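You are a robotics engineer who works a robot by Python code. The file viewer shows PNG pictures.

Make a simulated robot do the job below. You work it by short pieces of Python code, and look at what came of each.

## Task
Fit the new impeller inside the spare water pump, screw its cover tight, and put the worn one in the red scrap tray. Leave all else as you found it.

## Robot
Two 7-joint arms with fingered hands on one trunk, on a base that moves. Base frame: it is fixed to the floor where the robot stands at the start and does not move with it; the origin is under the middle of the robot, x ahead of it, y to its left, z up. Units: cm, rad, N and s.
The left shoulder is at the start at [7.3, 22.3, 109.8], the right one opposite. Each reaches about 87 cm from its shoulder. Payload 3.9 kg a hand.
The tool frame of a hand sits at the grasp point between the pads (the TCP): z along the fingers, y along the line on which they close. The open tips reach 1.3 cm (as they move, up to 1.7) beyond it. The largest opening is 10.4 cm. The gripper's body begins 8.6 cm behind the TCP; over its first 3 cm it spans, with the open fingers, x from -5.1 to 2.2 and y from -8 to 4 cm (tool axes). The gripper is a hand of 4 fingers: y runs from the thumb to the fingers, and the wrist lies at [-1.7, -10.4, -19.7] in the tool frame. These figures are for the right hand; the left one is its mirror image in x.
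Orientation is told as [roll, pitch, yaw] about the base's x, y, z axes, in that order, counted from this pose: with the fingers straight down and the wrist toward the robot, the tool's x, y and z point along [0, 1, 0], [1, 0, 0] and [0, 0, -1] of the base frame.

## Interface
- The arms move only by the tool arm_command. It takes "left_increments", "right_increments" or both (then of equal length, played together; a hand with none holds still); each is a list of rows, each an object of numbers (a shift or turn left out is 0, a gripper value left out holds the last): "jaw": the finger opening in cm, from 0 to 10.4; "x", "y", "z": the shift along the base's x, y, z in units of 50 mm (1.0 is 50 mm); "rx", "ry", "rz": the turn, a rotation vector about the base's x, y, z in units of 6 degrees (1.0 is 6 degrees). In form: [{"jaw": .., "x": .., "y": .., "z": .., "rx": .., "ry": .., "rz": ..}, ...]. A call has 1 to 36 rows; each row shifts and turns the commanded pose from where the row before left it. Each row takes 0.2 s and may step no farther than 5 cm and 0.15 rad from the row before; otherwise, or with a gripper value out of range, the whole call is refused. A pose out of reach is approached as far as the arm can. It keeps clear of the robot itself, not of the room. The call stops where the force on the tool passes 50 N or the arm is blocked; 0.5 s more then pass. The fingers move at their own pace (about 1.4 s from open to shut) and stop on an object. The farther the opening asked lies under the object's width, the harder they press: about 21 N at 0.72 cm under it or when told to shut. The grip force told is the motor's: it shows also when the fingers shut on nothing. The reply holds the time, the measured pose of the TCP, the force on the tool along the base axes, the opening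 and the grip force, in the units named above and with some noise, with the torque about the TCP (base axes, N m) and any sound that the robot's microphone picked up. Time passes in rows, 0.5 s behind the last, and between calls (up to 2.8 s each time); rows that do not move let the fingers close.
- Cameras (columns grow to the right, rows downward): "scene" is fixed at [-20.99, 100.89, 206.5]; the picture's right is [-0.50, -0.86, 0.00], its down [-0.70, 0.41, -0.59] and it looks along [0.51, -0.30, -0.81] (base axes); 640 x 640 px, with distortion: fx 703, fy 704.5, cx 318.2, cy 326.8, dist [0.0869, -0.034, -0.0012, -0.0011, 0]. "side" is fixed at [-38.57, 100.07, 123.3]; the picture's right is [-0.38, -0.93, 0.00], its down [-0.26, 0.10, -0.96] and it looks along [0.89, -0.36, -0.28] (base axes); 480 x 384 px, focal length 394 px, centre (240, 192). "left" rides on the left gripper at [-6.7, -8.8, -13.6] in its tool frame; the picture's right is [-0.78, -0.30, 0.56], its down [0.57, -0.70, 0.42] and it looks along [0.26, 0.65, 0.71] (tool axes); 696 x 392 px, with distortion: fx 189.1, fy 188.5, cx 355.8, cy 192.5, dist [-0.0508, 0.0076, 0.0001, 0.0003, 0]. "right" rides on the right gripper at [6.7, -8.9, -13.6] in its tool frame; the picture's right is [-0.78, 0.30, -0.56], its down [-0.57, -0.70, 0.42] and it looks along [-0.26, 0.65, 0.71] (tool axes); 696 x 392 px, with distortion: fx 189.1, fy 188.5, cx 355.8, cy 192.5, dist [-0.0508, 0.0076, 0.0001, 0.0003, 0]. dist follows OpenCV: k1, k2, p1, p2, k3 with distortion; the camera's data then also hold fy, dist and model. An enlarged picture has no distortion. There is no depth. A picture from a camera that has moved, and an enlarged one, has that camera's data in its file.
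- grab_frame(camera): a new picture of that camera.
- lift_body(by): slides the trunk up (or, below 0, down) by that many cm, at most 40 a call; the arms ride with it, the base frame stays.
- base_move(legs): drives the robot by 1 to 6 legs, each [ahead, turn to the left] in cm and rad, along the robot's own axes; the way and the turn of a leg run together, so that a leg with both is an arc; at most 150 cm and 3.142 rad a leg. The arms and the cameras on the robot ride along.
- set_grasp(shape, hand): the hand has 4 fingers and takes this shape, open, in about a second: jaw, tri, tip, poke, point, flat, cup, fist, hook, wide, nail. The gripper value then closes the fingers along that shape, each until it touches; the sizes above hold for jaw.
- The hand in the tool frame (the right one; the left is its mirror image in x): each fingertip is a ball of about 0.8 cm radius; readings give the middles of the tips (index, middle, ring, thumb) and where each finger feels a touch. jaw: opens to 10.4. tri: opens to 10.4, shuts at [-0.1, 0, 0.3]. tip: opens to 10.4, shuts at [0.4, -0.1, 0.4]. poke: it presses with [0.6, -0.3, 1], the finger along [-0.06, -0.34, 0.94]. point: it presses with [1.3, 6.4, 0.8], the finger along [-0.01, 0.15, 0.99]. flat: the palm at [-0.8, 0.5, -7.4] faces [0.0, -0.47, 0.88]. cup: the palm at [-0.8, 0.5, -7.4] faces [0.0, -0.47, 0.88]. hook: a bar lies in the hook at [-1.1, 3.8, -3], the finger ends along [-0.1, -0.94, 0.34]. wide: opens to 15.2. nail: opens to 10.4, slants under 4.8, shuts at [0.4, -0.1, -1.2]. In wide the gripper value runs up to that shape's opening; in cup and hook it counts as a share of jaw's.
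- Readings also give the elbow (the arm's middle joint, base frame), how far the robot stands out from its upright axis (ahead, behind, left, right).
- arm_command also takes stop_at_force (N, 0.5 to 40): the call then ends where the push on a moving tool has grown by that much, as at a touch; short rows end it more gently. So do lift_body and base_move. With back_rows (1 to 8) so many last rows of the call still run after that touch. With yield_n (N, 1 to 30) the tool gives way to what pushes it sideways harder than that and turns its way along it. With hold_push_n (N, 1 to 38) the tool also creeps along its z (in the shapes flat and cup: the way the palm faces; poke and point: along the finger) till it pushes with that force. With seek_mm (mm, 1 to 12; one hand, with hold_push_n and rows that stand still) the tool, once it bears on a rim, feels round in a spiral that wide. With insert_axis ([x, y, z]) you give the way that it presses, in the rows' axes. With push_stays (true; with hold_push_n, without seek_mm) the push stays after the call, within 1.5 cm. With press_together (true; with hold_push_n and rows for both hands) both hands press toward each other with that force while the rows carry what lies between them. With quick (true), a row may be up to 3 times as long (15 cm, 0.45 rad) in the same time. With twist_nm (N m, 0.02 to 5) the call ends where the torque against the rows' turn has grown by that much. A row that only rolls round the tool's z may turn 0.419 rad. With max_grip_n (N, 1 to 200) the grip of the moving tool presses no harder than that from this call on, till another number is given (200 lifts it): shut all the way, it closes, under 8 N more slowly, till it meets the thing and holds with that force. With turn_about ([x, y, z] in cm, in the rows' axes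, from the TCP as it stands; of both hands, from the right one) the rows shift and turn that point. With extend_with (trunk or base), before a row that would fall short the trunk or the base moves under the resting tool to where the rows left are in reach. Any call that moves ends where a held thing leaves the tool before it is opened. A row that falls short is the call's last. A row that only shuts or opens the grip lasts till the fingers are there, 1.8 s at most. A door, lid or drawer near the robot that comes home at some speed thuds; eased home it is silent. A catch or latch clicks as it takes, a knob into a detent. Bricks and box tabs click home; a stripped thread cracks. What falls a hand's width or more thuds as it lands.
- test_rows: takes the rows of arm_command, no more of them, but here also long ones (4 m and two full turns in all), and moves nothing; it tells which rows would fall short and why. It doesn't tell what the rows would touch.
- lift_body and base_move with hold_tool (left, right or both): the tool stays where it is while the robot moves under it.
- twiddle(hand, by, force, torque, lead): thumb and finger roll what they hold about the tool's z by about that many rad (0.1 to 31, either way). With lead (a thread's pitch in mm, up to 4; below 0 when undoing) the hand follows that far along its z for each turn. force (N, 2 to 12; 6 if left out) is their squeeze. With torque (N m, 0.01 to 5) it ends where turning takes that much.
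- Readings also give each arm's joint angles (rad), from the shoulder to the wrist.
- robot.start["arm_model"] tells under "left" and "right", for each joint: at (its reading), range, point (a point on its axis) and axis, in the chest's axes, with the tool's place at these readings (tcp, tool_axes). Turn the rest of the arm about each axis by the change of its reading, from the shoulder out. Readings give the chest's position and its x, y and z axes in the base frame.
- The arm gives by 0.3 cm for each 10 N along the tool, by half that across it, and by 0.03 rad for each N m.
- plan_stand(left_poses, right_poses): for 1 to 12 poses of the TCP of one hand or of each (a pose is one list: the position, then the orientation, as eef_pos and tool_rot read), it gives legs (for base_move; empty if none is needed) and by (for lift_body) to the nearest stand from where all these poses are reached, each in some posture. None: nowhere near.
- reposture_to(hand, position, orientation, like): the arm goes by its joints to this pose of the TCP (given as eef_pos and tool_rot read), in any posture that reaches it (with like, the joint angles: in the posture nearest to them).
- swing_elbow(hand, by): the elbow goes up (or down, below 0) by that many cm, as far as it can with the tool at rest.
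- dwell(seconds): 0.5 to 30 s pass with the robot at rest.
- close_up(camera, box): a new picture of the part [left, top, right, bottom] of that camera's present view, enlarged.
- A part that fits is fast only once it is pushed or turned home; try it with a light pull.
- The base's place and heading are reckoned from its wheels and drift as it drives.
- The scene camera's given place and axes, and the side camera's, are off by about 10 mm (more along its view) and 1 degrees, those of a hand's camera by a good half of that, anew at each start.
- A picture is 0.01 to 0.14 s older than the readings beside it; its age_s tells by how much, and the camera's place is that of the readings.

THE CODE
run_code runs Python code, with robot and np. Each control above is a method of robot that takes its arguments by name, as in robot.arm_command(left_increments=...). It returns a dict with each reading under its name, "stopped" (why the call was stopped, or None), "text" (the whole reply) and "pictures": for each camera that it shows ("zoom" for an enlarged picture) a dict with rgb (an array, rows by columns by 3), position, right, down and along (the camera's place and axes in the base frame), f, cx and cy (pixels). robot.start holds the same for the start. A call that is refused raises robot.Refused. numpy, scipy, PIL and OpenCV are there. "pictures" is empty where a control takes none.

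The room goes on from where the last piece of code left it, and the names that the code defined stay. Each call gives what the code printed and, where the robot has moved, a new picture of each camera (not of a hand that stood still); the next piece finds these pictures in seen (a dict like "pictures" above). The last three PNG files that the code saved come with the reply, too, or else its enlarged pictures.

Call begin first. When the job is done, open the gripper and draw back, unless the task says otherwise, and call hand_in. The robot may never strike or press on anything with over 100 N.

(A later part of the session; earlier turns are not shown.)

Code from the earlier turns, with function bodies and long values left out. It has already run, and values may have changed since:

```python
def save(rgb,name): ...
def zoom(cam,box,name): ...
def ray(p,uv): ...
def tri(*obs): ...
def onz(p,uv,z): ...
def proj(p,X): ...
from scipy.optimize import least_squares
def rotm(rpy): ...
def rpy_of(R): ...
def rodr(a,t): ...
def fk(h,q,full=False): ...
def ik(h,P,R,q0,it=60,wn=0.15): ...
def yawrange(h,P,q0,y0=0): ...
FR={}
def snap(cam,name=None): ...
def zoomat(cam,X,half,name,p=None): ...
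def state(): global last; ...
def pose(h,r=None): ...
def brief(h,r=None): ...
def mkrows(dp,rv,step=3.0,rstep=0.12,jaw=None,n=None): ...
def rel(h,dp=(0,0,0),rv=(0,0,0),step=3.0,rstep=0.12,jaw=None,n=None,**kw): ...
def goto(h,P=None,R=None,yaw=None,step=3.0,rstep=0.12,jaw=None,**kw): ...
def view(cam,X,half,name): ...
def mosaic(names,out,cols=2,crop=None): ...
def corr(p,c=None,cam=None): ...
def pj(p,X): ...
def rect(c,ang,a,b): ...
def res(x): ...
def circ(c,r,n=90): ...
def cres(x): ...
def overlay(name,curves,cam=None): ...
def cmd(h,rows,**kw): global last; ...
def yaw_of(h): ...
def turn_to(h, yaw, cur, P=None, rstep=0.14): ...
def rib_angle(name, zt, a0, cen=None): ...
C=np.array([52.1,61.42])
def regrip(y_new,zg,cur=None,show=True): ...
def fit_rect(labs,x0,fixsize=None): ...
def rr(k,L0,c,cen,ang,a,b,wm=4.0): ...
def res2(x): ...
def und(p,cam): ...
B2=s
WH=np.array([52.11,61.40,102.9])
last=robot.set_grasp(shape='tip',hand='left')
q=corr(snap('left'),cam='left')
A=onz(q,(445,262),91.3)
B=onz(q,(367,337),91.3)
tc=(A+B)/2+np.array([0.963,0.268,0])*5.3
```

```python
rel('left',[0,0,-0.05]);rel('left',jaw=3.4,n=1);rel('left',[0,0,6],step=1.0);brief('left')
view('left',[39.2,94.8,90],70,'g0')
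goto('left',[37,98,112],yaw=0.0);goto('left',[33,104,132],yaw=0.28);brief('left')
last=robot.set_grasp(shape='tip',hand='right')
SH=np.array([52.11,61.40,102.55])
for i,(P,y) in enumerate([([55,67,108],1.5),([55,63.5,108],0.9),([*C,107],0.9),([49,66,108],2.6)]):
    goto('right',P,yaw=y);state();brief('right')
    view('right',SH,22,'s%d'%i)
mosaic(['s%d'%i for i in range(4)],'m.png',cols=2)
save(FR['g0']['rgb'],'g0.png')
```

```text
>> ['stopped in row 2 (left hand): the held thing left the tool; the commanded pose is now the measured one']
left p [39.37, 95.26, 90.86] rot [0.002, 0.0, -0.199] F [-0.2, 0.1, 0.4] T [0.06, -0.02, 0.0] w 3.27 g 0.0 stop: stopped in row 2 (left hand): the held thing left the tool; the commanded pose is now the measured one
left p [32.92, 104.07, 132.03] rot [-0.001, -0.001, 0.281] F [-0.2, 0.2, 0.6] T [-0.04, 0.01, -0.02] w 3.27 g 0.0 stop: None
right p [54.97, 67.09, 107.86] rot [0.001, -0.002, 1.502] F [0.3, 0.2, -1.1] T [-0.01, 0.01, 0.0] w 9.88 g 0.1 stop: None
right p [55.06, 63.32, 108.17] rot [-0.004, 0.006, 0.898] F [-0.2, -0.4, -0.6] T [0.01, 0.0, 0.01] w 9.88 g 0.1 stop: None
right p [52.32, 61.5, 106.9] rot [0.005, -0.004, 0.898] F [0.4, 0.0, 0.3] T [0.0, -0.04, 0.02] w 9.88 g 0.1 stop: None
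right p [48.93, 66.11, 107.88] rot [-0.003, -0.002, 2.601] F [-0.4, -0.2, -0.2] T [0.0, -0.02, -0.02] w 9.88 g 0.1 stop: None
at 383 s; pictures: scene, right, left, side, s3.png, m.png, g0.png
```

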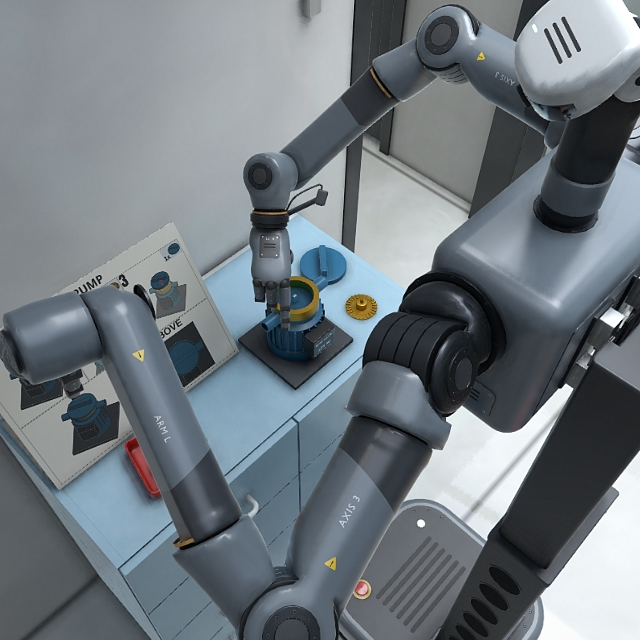

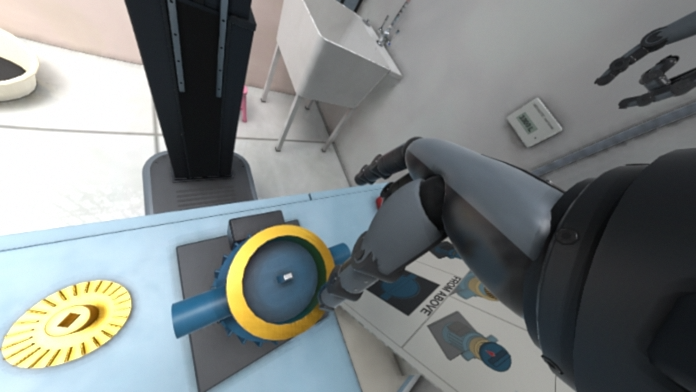

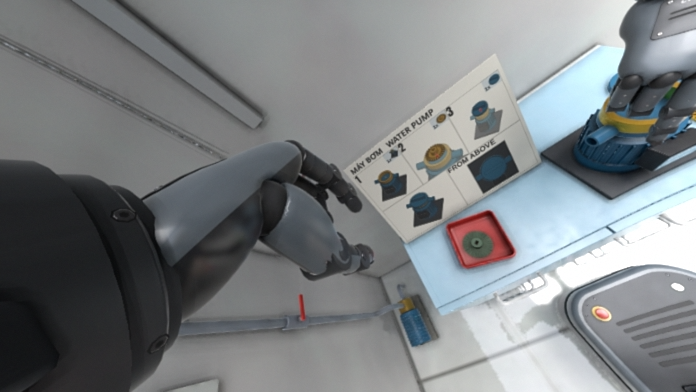

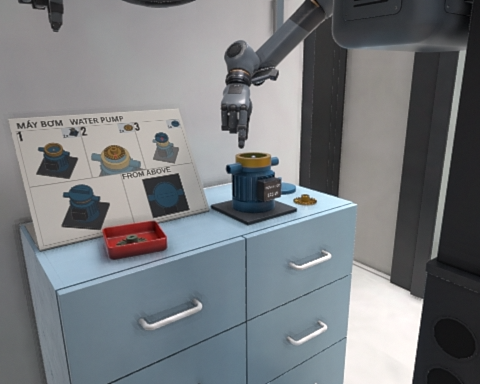

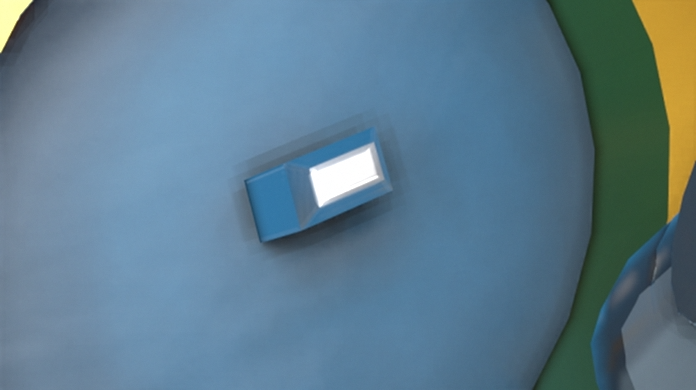

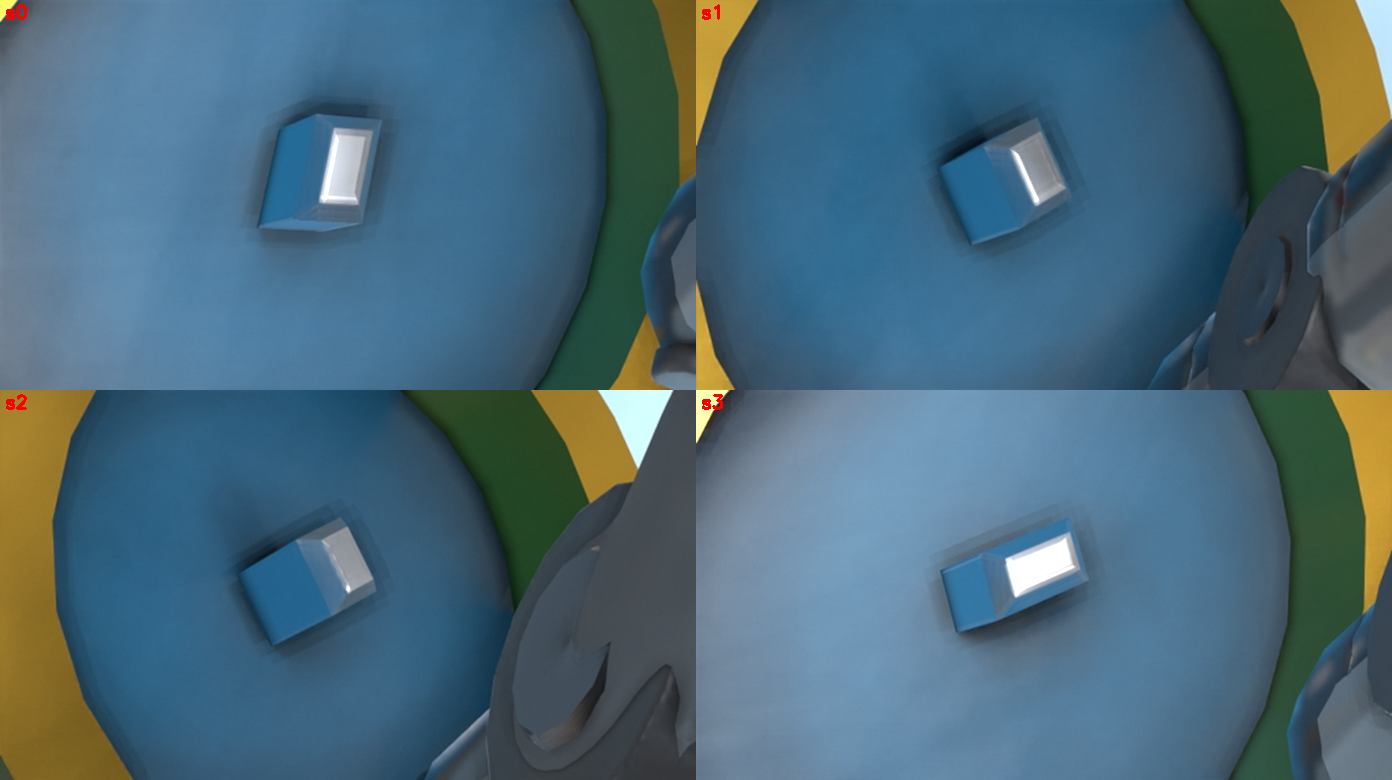

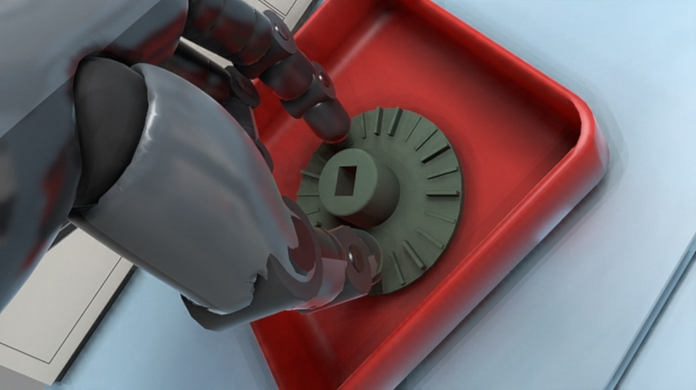

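```python
sl={'s0':[(333,128),(373,130),(358,206),(319,204)],'s1':[(314,148),(345,134),(370,190),(340,205)],'s2':[(322,151),(348,139),(374,188),(348,202)],'s3':[(309,168),(375,142),(384,180),(319,208)]}
s=fit_rect(sl,SH);print(s.x,s.cost,s.fun.reshape(-1,10)[:,:2]*2);SFIT=s.x.copy()
for k in sl: print(k,np.mean([onz(corr(FR[k]),uv,SFIT[2]) for uv in sl[k]],0))
HUB=B2.x[6:9].copy();HA=B2.x[9]
YP=1.85
goto('right',[52,55,110],yaw=YP);goto('right',[*HUB[:2],104],yaw=YP,jaw=3.0)
state();ft=np.array(last['right_fingertips']);print(ft,last['right_width'])
Rp=rotm([0,0,YP]);GO=np.array([0.38,0.02,0]);T=HUB-Rp@GO
goto('right',[*T[:2],93],yaw=YP,step=2);state();goto('right',[*T[:2],92],yaw=YP);state();brief('right')
z=view('right',HUB,30,'n0')
save(FR[overlay('n0',[circ(HUB,1.2),rect(HUB,HA,1.05,0.745)])]['rgb'],'n0.png')
```

```text
[ 52.088  61.438 102.558   1.844   0.701   0.401] 21.765074902110715 [[-2.134  1.876]
 [ 5.036 -0.604]
 [-3.871 -3.574]
 [-0.904 -0.32 ]]
s0 [ 52.099  61.463 102.558]
s1 [ 52.029  61.444 102.558]
s2 [ 52.131  61.389 102.558]
s3 [ 52.092  61.448 102.558]
[[ 0.91  2.21  0.37]
 [-1.09 -0.33 -4.43]
 [-2.92 -0.69 -5.28]
 [ 0.   -2.42  0.27]] 3.06
right p [53.69, 44.82, 91.88] rot [-0.004, -0.002, 1.848] F [0.5, -0.6, -0.6] T [0.02, 0.01, -0.02] w 2.99 g 0.0 stop: None
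at 391 s; pictures: scene, right, side, n0.png
```

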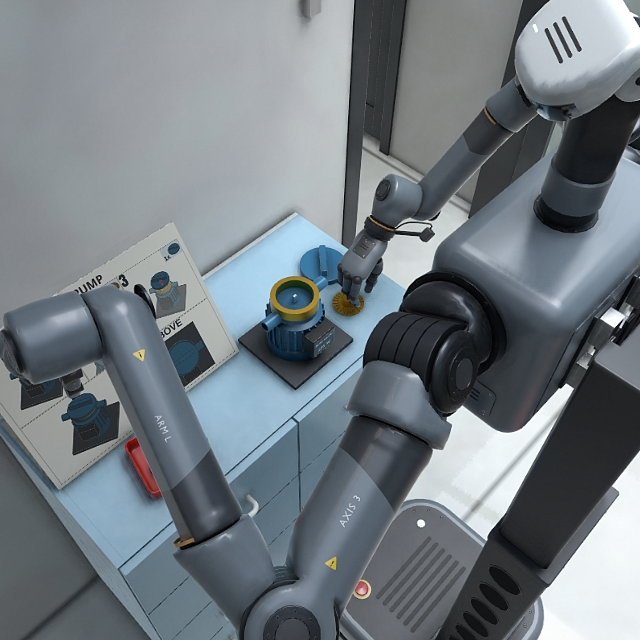

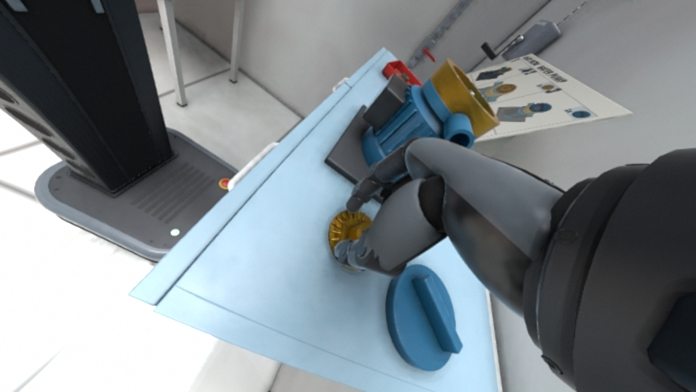

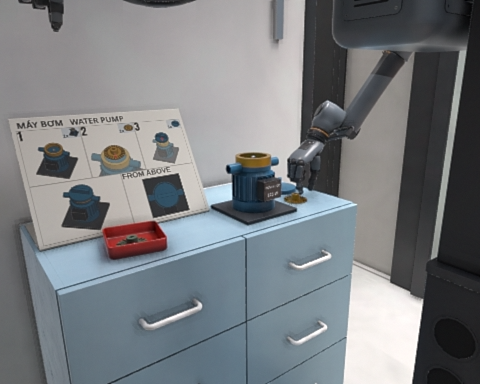

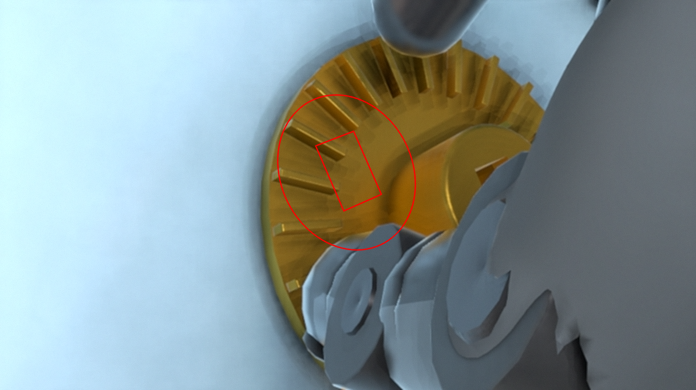

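```python
print(last['text'])
rel('right',[0,0,6],step=1.5);brief('right')
rel('right',jaw=8,n=1)
goto('right',[56,46,99],yaw=1.5);state();brief('right')
view('right',[55,47,89.8],40,'n1')
z=zoom('scene',[230,250,390,400],'r1.png')
```

```text
time_s: 390.8
left_eef_pos: [33.0, 104.08, 132.0]
left_tool_rot: [0.001, 0.001, 0.283]
left_ft_force: [0.2, 0.2, -0.4]
left_mean force: [-0.26, 0.06, 0.01]
left_wrist_torque: [0.01, -0.02, 0.01]
left_width: 3.27
left_grip_force: 0.2
left_shape: tip
left_fingertips: [[-0.91, 2.38, 0.44], [1.08, -0.38, -4.51], [2.99, -0.73, -5.38], [0.01, -2.68, 0.33]]
left_joint angles: [-0.454, 1.103, 0.834, 2.285, 1.312, -1.47, 0.244]
left_elbow: [-6.53, 93.7, 133.88]
right_eef_pos: [53.69, 44.82, 91.88]
right_tool_rot: [-0.004, -0.002, 1.848]
right_ft_force: [0.5, -0.6, -0.6]
right_mean force: [-0.29, 0.06, -0.17]
right_wrist_torque: [0.02, 0.01, -0.02]
right_width: 2.99
right_grip_force: 0.0
right_shape: tip
right_fingertips: [[0.91, 2.21, 0.37], [-1.09, -0.33, -4.43], [-2.92, -0.69, -5.28], [0.0, -2.42, 0.27]]
right_joint angles: [1.087, 0.99, -2.054, 1.503, -0.215, 0.387, 1.031]
right_elbow: [46.94, 15.46, 137.8]
trunk travel left (down, up): [-88.9, 5.1]
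robot x, y, heading: [6.89, 46.8, 0.278]
stands out: [50.4, 24.2, 55.4, 49.1]
chest position: [7.12, 46.93, 143.76]
chest axes: [[0.9608, 0.2771, -0.0001], [-0.2771, 0.9608, 0.0], [0.0001, 0.0001, 1.0]]
right p [53.71, 44.78, 98.06] rot [-0.004, -0.005, 1.854] F [0.5, -0.2, -0.7] T [0.0, 0.02, 0.02] w 2.99 g 0.1 stop: None
right p [56.02, 45.9, 99.02] rot [0.004, -0.001, 1.496] F [-0.3, 0.0, 0.3] T [0.03, 0.0, 0.0] w 7.99 g 0.0 stop: None
{'position': array([-20.99, 100.89, 206.5 ]), 'right': array([-0.504, -0.864,  0.   ]), 'down': array([-0.695,  0.406, -0.593]), 'along': array([ 0.512, -0.299, -0.805]), 'f': 2814.8, 'cx': 352.5, 'cy': 326.9, 'age_s': 0.089} (640, 640, 3)
at 395 s; pictures: scene, right, side, n1.png, r1.png
```

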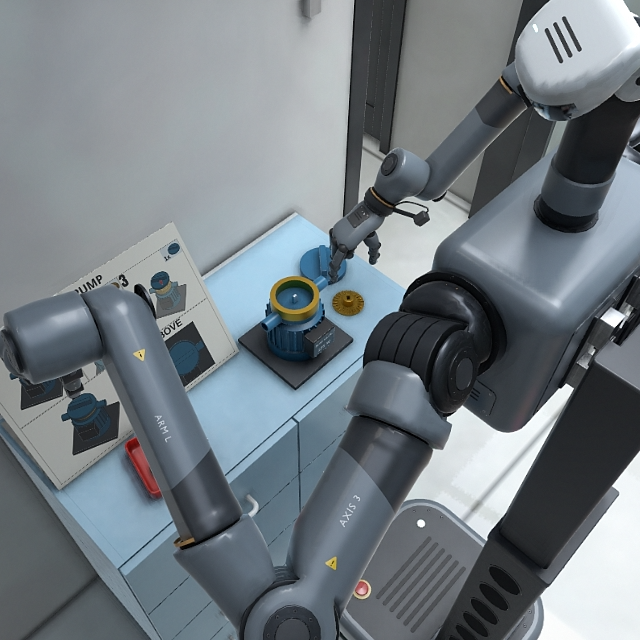

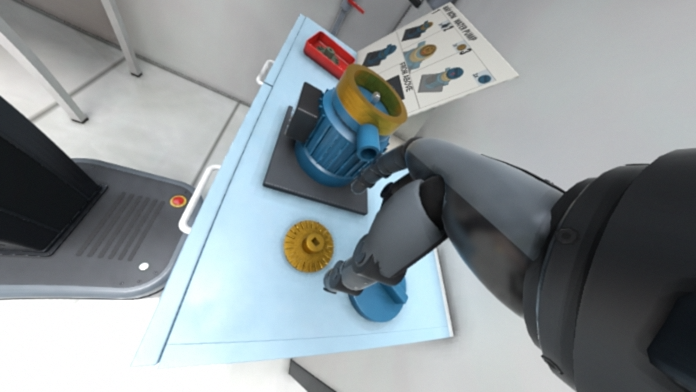

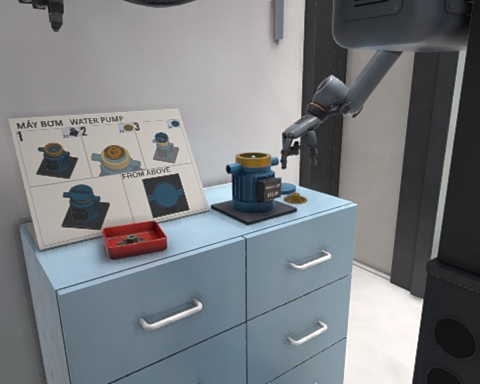

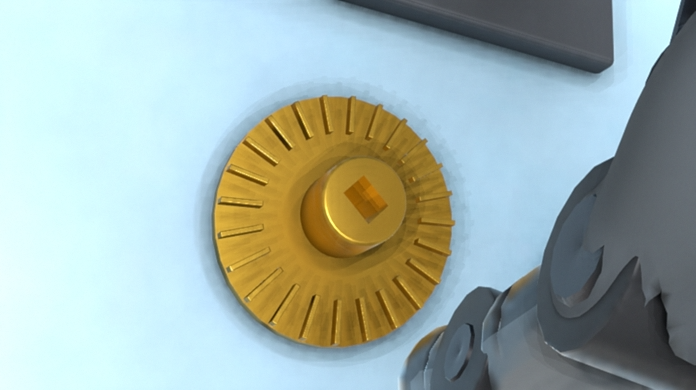

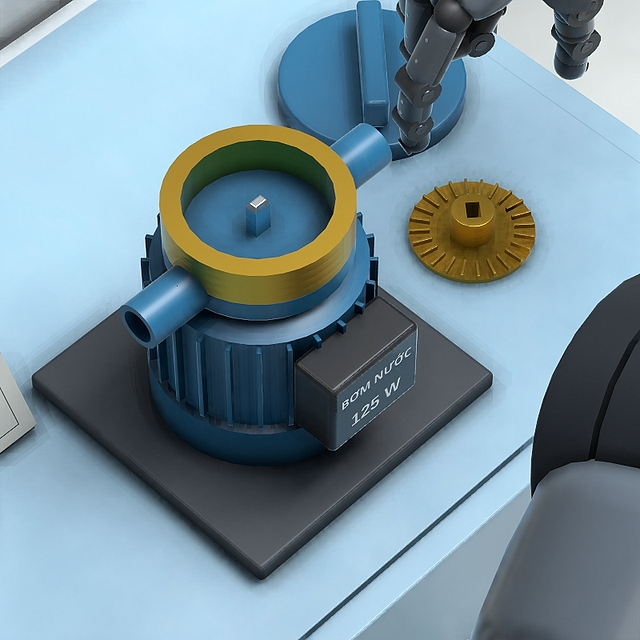

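```python
def holepose(name,L,z):
    W=np.array([onz(corr(FR[name]),uv,z) for uv in L]);e=[W[(i+1)%4]-W[i] for i in range(4)]
    ln=[np.linalg.norm(x) for x in e];i0=0 if ln[0]+ln[2]>ln[1]+ln[3] else 1
    u=e[i0]-e[i0+2];v=e[1-i0]-e[3-i0]
    a1=np.arctan2(u[1],u[0])%np.pi;a2=(np.arctan2(v[1],v[0])+np.pi/2)%np.pi
    print(name,W.mean(0),np.round(ln,2),round(a1,3),round(a2,3));return W.mean(0),(2*a1+a2)/3
HUB,HA=holepose('n1',[(364,175),(387,206),(368,222),(343,191)],89.84)
YP=0.95;Rp=rotm([0,0,YP]);T=HUB-Rp@GO
goto('right',[*T[:2],99],yaw=YP,jaw=3.0);state()
goto('right',[*T[:2],93],yaw=YP,step=0.5,stop_at_force=3);state();brief('right')
goto('right',[*T[:2],92],yaw=YP,step=0.3,stop_at_force=3);state();brief('right')
z=view('right',HUB,30,'n0')
save(FR[overlay('n0',[circ(HUB,1.2),rect(HUB,HA,1.05,0.745)])]['rgb'],'n0.png')
```

```text
n1 [55.482 46.745 89.84 ] [1.03 0.69 1.04 0.74] 2.679 2.645
right p [55.98, 46.56, 93.04] rot [-0.002, -0.003, 0.949] F [0.3, -0.5, -0.1] T [0.01, 0.0, 0.01] w 3.07 g 0.0 stop: None
right p [55.8, 46.54, 91.99] rot [-0.002, -0.003, 0.949] F [-0.4, -0.1, 0.1] T [-0.02, -0.02, 0.0] w 3.07 g 0.1 stop: None
at 402 s; pictures: scene, right, side, n0.png
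```

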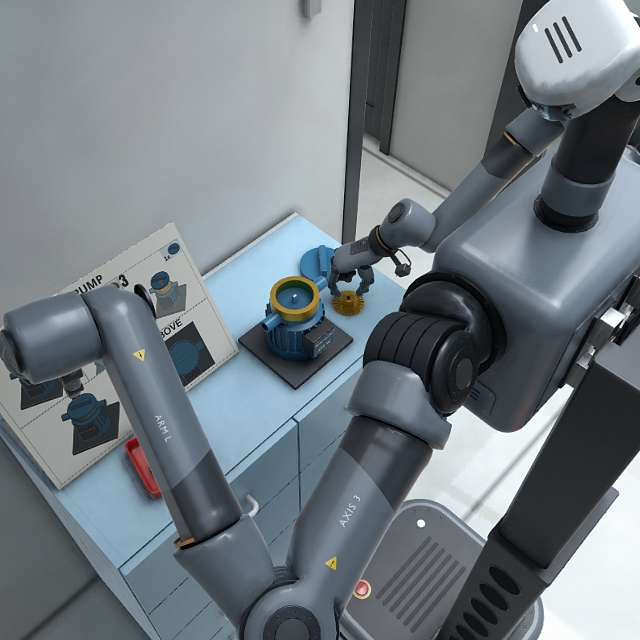

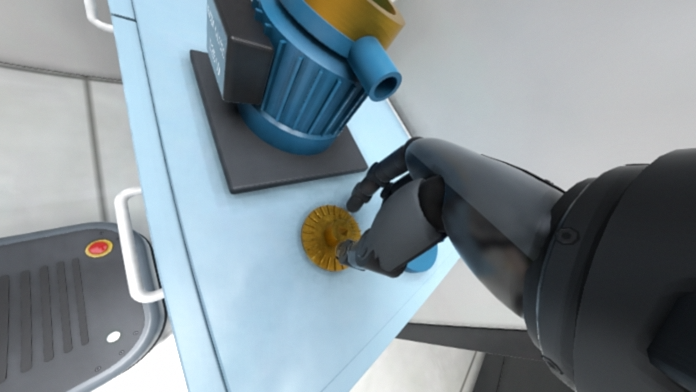

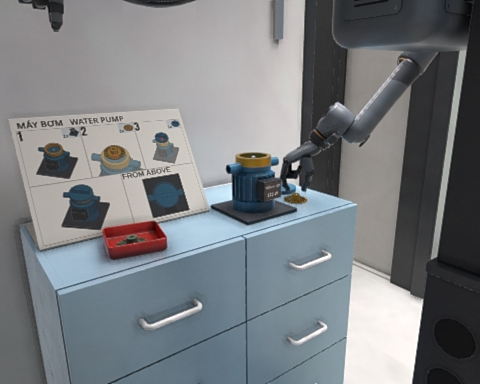

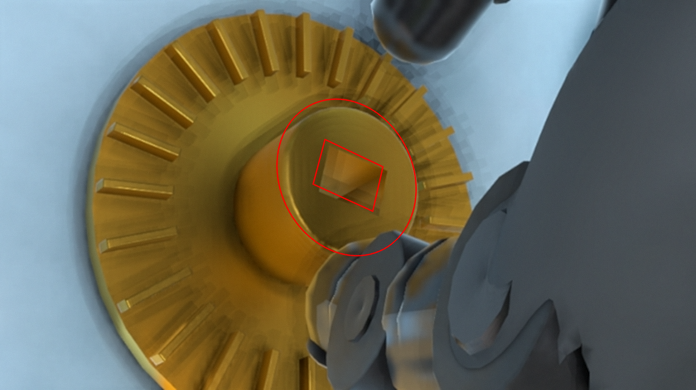

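```python
HUB,HA=holepose('n0',[(329,145),(386,171),(377,215),(320,192)],89.84)
T=HUB-Rp@GO
goto('right',[*T[:2],91.5],yaw=YP);state();brief('right')
rel('right',[0,0,-1.8],step=0.1,stop_at_force=2.5);brief('right');print(last['right_fingertips'],last.get('right_touch'))
view('right',HUB,30,'n2')
if last['stopped']: rel('right',[0,0,0.08])
rel('right',jaw=0,n=1,max_grip_n=13);state();brief('right');print(last['right_fingertips'],last.get('right_touch'))
NPOSE=pose('right')
view('right',HUB,30,'n3')
rel('right',[0,0,2.5],step=0.4);state();brief('right')
view('right',HUB+[0,0,2.5],30,'n4')
mosaic(['n2','n3','n4'],'m.png')
z=zoom('side',[265,160,325,210],'g1.png')
```

```text
n0 [55.55  46.651 89.84 ] [1.03 0.73 1.   0.76] 2.695 2.713
right p [55.78, 46.37, 91.35] rot [0.005, 0.007, 0.949] F [0.6, -0.3, -0.6] T [0.03, 0.02, -0.01] w 3.07 g 0.1 stop: None
  >> ["stopped in row 17 (right hand): the force on the tool changed by as much as was asked; the commanded pose now lies on the row's line, as far along as the tool got"]
right p [55.85, 46.4, 89.86] rot [0.004, 0.006, 0.949] F [-0.5, 0.5, 0.7] T [0.03, 0.0, 0.04] w 3.07 g 0.1 stop: stopped in row 17 (right hand): the force on the tool changed by as much as was asked; the commanded pose now lies on the row's line, as far along as the tool got
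[[0.88, 2.23, 0.37], [-1.06, -0.4, -4.59], [-3.01, -0.71, -5.38], [-0.08, -2.44, 0.26]] [[1.33, 2.26, 1.34], None, None, None]
right p [55.75, 46.27, 90.1] rot [0.006, 0.008, 0.95] F [0.2, -0.4, -0.1] T [0.03, 0.02, 0.03] w 1.9 g 13.0 stop: None
[[0.83, 1.46, 0.41], [-1.17, -0.29, -5.49], [-2.93, -0.63, -6.2], [-0.17, -1.82, 0.18]] [[0.76, 1.06, 0.41], None, None, [0.07, -1.18, 0.2]]
right p [55.86, 46.3, 92.56] rot [0.006, 0.008, 0.95] F [1.1, 0.2, -1.9] T [0.03, -0.03, 0.01] w 1.89 g 13.5 stop: None
{'position': array([-38.57, 100.07, 123.3 ]), 'right': array([-0.377, -0.926,  0.   ]), 'down': array([-0.257,  0.105, -0.961]), 'along': array([ 0.89 , -0.362, -0.278]), 'f': 3024.9, 'cx': -182.4, 'cy': 245.8, 'age_s': 0.043} (384, 480, 3)
at 411 s; pictures: scene, right, side, n4.png, m.png, g1.png
```

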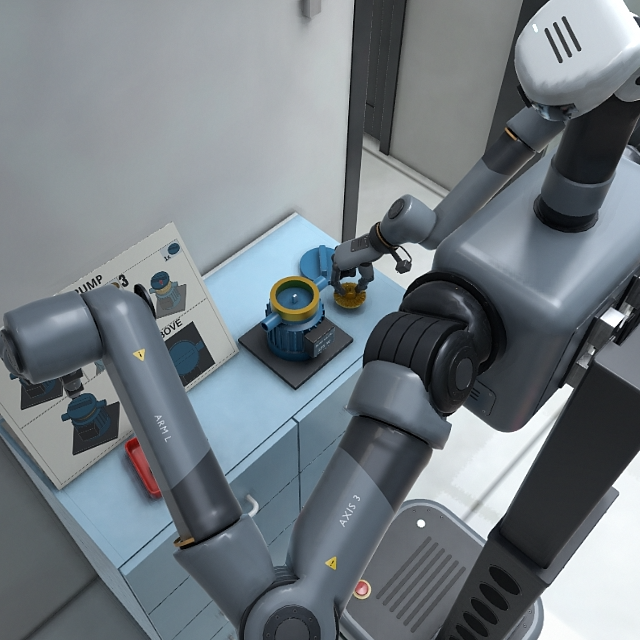

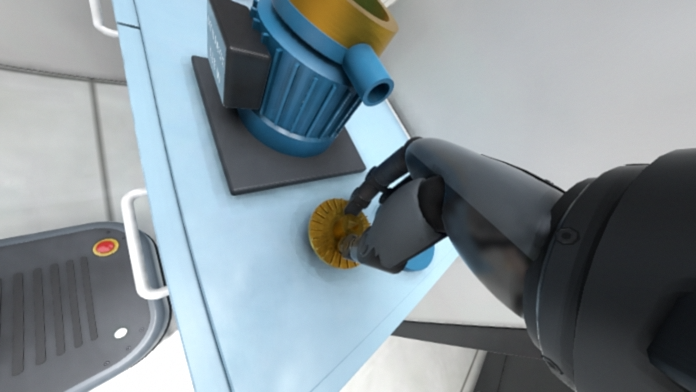

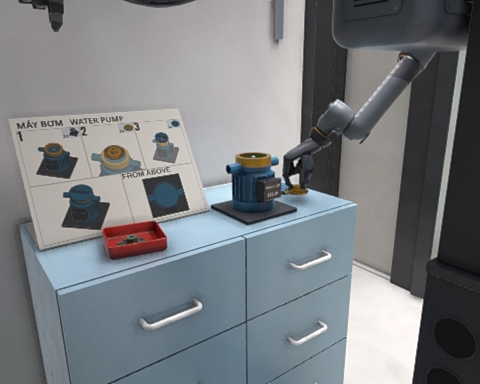

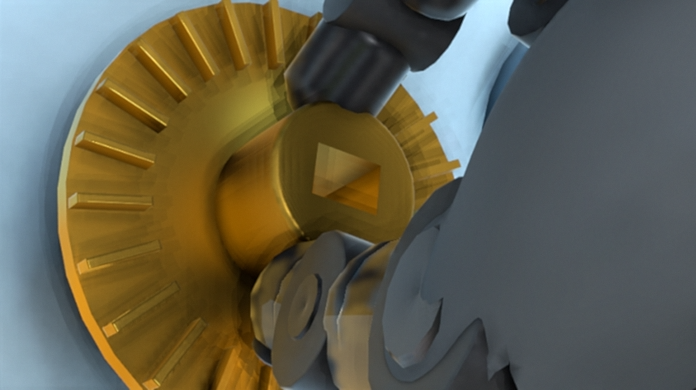

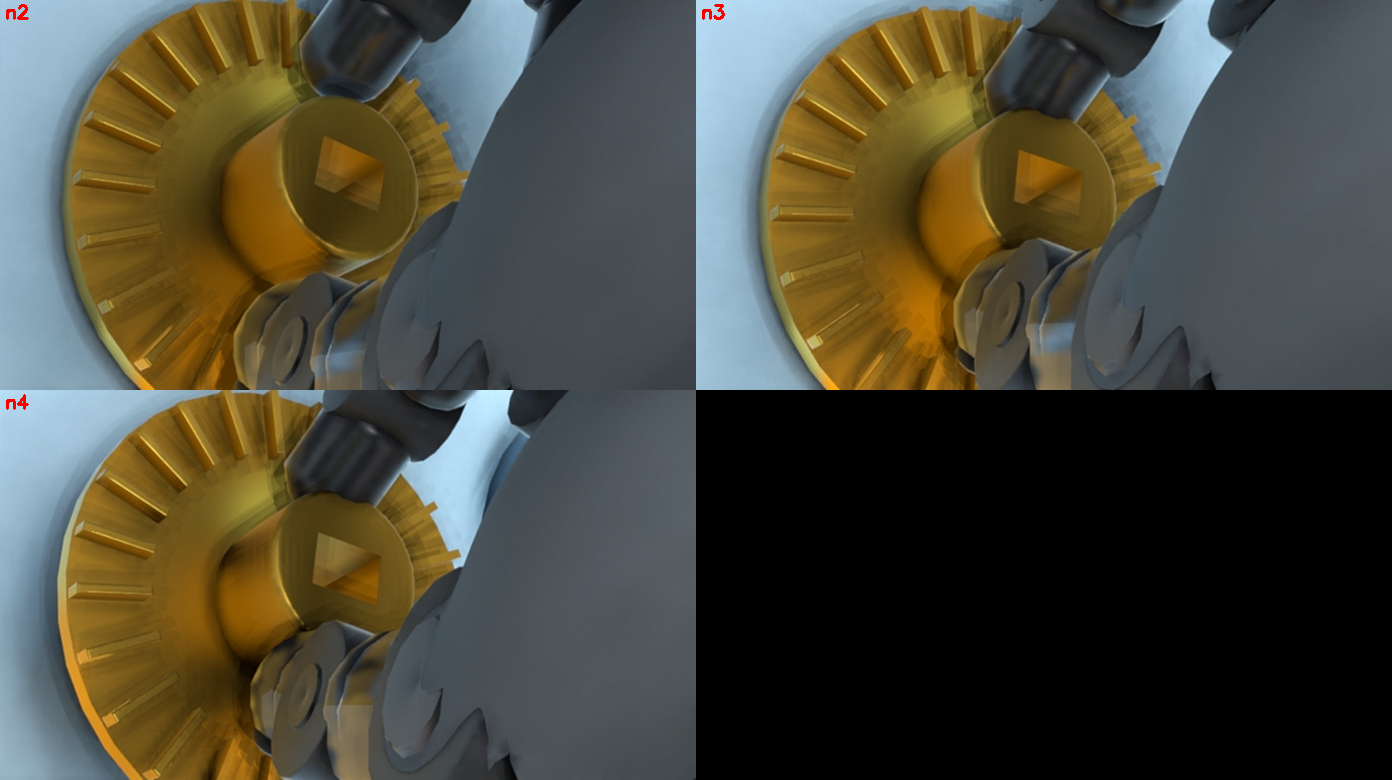

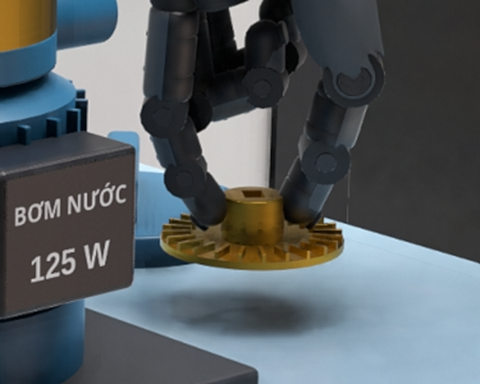

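```python
zt=pose('right')[0][2]-0.1
hc,ha=holepose('n4',[(319,142),(381,166),(377,215),(312,193)],zt)
p,R=pose('right');OFF=R.T@(hc-p);DA=ha-yaw_of('right');print(OFF,DA)
YI=SFIT[3]-DA;print(YI)
goto('right',[55.8,46.3,109],yaw=YP,step=1.5);brief('right')
Ri=rotm([0,0,YI]);T=SFIT[:3]-Ri@OFF
goto('right',[55,54,109],yaw=0.7,step=1.5,rstep=0.06)
goto('right',[*T[:2],108],yaw=YI,step=1.5,rstep=0.06);state();brief('right')
goto('right',[*T[:2],106],yaw=YI,step=0.5);state();brief('right')
p,R=pose('right')
view('right',p+R@OFF+[0,0,-1],42,'n5')
z=zoom('side',[228,128,288,176],'g1.png');FR['sd5']=dict(z,cam='side')
```

```text
n4 [55.448 46.482 92.46 ] [1.04 0.74 1.06 0.76] 2.768 2.772
[ 0.441 -0.091  0.103] 1.8192674260283848
0.024685644755851666
right p [55.55, 46.36, 109.02] rot [-0.002, -0.003, 0.948] F [-0.5, 1.0, -1.6] T [0.04, 0.0, -0.01] w 1.89 g 12.9 stop: None
right p [52.06, 60.89, 108.2] rot [-0.003, 0.002, 0.03] F [0.8, -0.6, -2.1] T [-0.02, 0.0, 0.01] w 1.89 g 13.3 stop: None
right p [52.09, 60.94, 106.03] rot [-0.001, 0.001, 0.021] F [0.2, -0.2, -0.2] T [-0.05, -0.02, 0.0] w 1.89 g 13.2 stop: None
{'position': array([-38.57, 100.07, 123.3 ]), 'right': array([-0.377, -0.926,  0.   ]), 'down': array([-0.257,  0.105, -0.961]), 'along': array([ 0.89 , -0.362, -0.278]), 'f': 3151.0, 'cx': 96.0, 'cy': 512.0, 'age_s': 0.056} (384, 480, 3)
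at 421 s; pictures: scene, right, side, n5.png, g1.png
```

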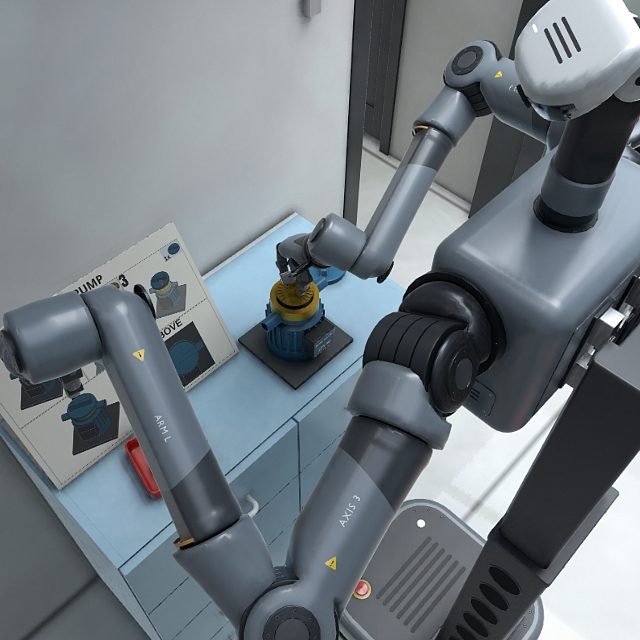

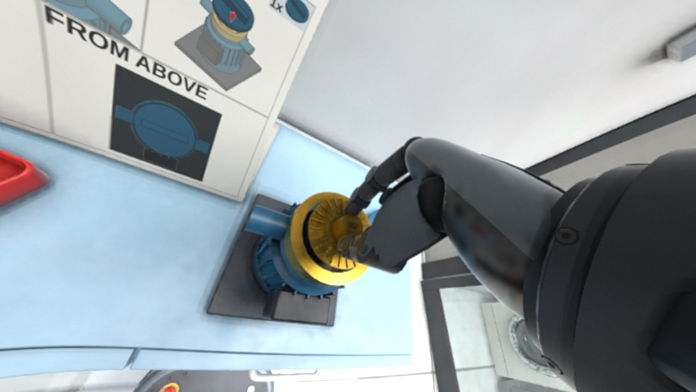

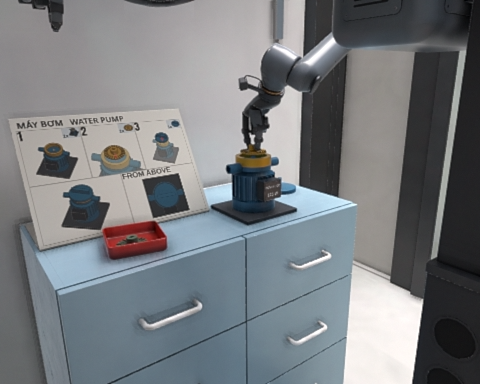

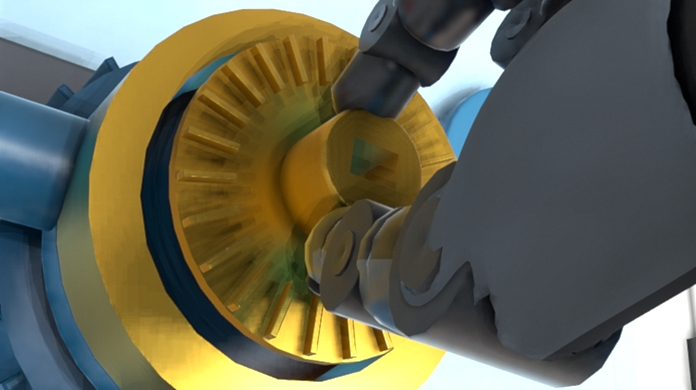

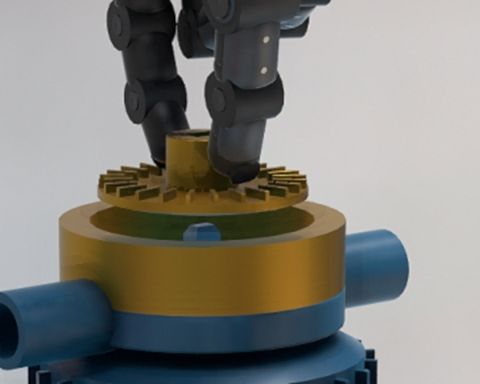

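```python
def fitc(name,pts,z,r=None,x0=(52,61.4)):
    W=np.array([onz(corr(FR[name]),uv,z) for uv in pts])[:,:2]
    s=least_squares(lambda x:np.linalg.norm(W-x[:2],axis=1)-(x[2] if r is None else r),[*x0,4]);print(name,z,s.x,np.abs(s.fun).max());return s.x
p,R=pose('right');zt=p[2]-0.1
fitc('n5',[(252,9),(200,19),(150,53),(112,105),(92,165),(89,225),(105,290),(135,348),(310,15),(355,37),(440,365)],103.15)
fitc('n5',[(197,89),(163,110),(145,155),(141,208),(155,270),(183,320),(228,360),(280,380),(330,378),(370,367)],103.15)
fitc('n5',[(170,165),(174,220),(195,275),(235,325),(290,358),(335,364),(375,358),(185,110),(225,62)],zt-1.85)
holepose('n5',[(354,138),(398,155),(395,190),(350,174)],zt)
mosaic([overlay('n5',[circ([*SFIT[:2],103.15],4.6),circ([*SFIT[:2],103.15],3.65),circ([*SFIT[:2],zt-1.85],3.35),circ([*SFIT[:2],zt],1.2),rect(np.array([*SFIT[:2],zt]),SFIT[3],1.05,0.745)])],'m.png',cols=1)
```

```text
n5 103.15 [51.928 61.409  4.648] 0.03646304840937997
n5 103.15 [51.764 61.462  3.512] 0.1266858695925861
n5 104.08000000000001 [51.939 61.41   3.428] 0.01591926968971924
n5 [ 51.917  61.403 105.93 ] [1.04 0.74 1.03 0.75] 1.834 1.854
at 421 s; pictures: m.png
```

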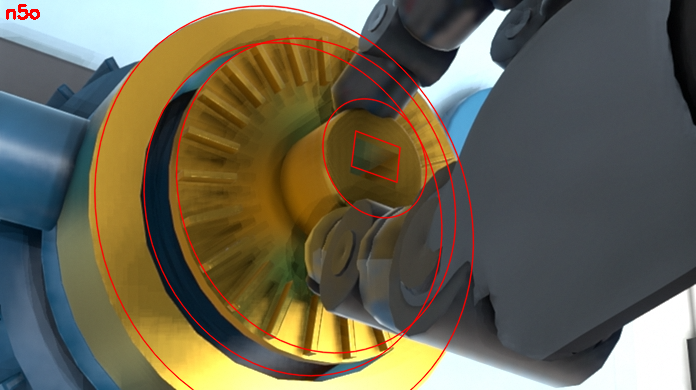

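```python
rel('right',[0,0,-1.2],step=0.1,stop_at_force=3);brief('right')
p,R=pose('right');view('right',p+R@OFF+[0,0,-1],42,'n6')
z=zoom('side',[228,128,288,176],'g1.png')
if not last['stopped']:
    rel('right',[0,0,-1.0],step=0.06,stop_at_force=3);brief('right');print(last.get('right_touch'))
p,R=pose('right');view('right',p+R@OFF+[0,0,-1],42,'n7')
z=zoom('side',[228,128,288,176],'g2.png')
mosaic(['n6','n7'],'m.png',cols=2)
```

```text
right p [52.2, 61.06, 104.8] rot [-0.001, 0.001, 0.021] F [-0.9, 0.0, -1.1] T [-0.01, 0.0, 0.02] w 1.89 g 13.0 stop: None
{'position': array([-38.57, 100.07, 123.3 ]), 'right': array([-0.377, -0.926,  0.   ]), 'down': array([-0.257,  0.105, -0.961]), 'along': array([ 0.89 , -0.362, -0.278]), 'f': 3151.0, 'cx': 96.0, 'cy': 512.0, 'age_s': 0.075} (384, 480, 3)
right p [52.14, 61.07, 103.76] rot [-0.001, 0.001, 0.021] F [-1.0, -0.6, -1.4] T [0.03, 0.02, 0.01] w 1.89 g 12.8 stop: None
[[0.7, 0.96, 0.47], None, None, [0.08, -1.28, 0.21]]
{'position': array([-38.57, 100.07, 123.3 ]), 'right': array([-0.377, -0.926,  0.   ]), 'down': array([-0.257,  0.105, -0.961]), 'along': array([ 0.89 , -0.362, -0.278]), 'f': 3151.0, 'cx': 96.0, 'cy': 512.0, 'age_s': 0.061} (384, 480, 3)
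at 427 s; pictures: scene, right, side, n7.png, g2.png, m.png
```

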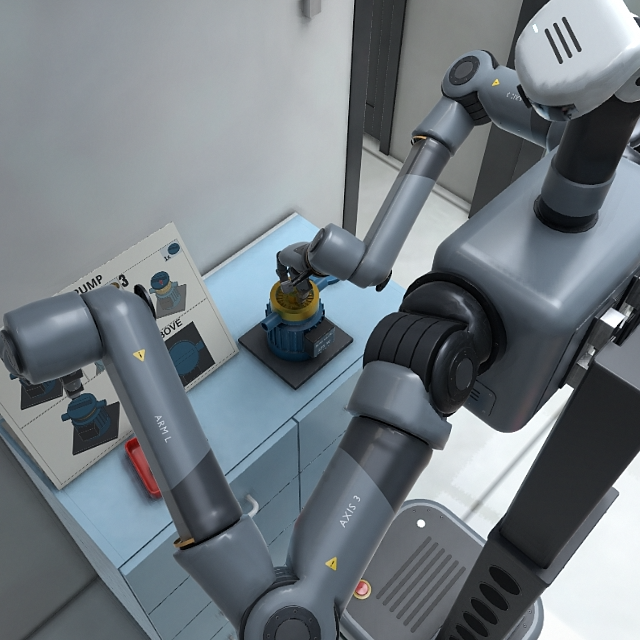

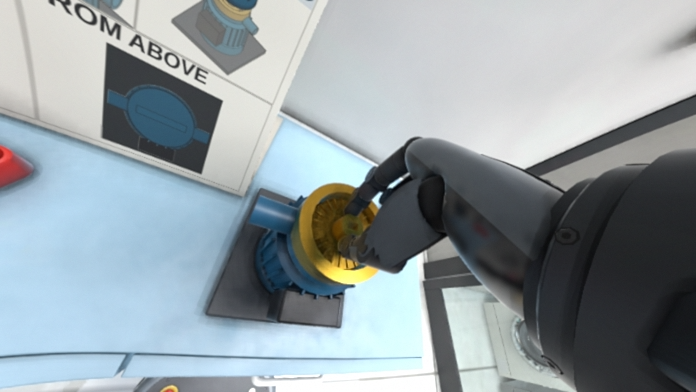

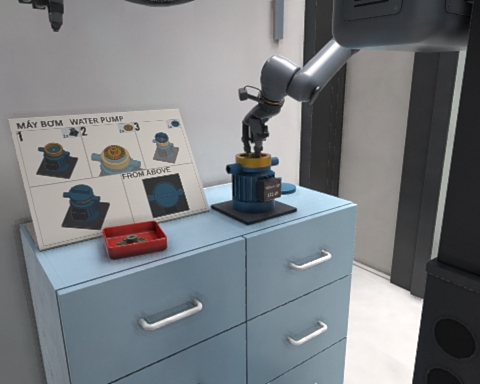

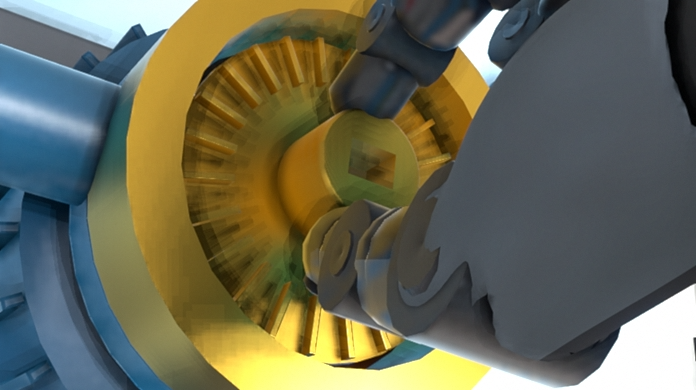

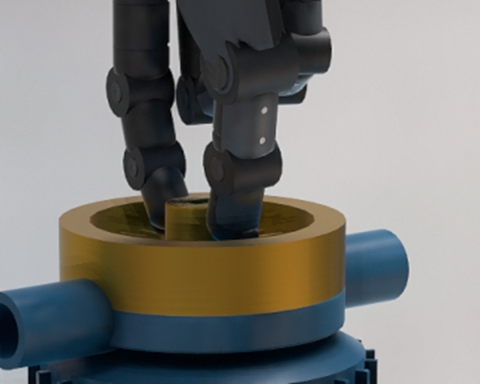

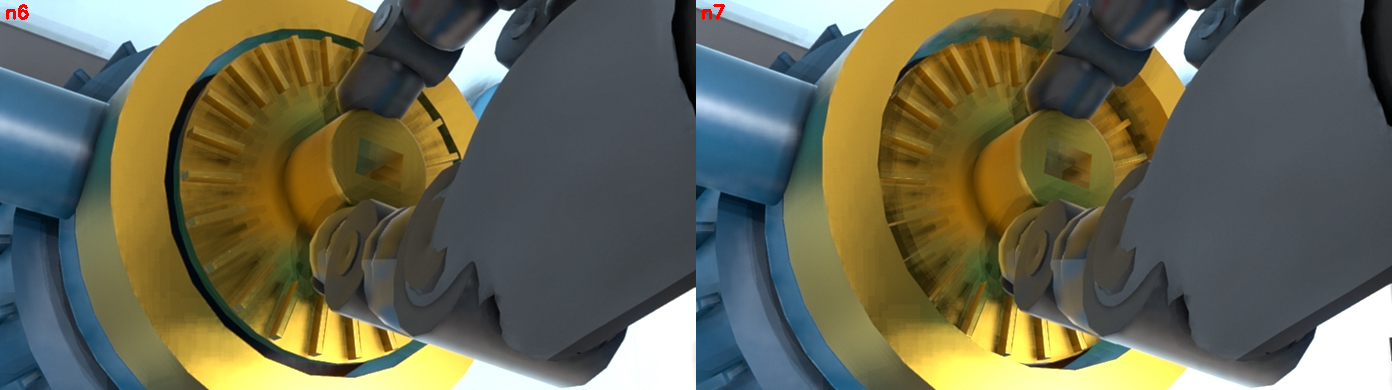

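```python
rel('right',[0,0,-1.1],step=0.05,stop_at_force=4);brief('right');print(last.get('right_touch'))
p,R=pose('right');view('right',p+R@OFF+[0,0,-0.5],30,'n7')
z=zoom('side',[228,128,288,176],'g2.png')
```

```text
>> ["stopped in row 20 (right hand): the force on the tool changed by as much as was asked; the commanded pose now lies on the row's line, as far along as the tool got"]
right p [52.1, 61.08, 102.92] rot [-0.001, 0.001, 0.021] F [0.5, -0.3, -0.8] T [0.02, -0.01, -0.03] w 1.93 g 13.5 stop: stopped in row 20 (right hand): the force on the tool changed by as much as was asked; the commanded pose now lies on the row's line, as far along as the tool got
[[0.7, 1.02, 0.44], None, None, [0.07, -1.25, 0.28]]
{'position': array([-38.57, 100.07, 123.3 ]), 'right': array([-0.377, -0.926,  0.   ]), 'down': array([-0.257,  0.105, -0.961]), 'along': array([ 0.89 , -0.362, -0.278]), 'f': 3151.0, 'cx': 96.0, 'cy': 512.0, 'age_s': 0.06} (384, 480, 3)
at 432 s; pictures: scene, right, side, n7.png, g2.png
```

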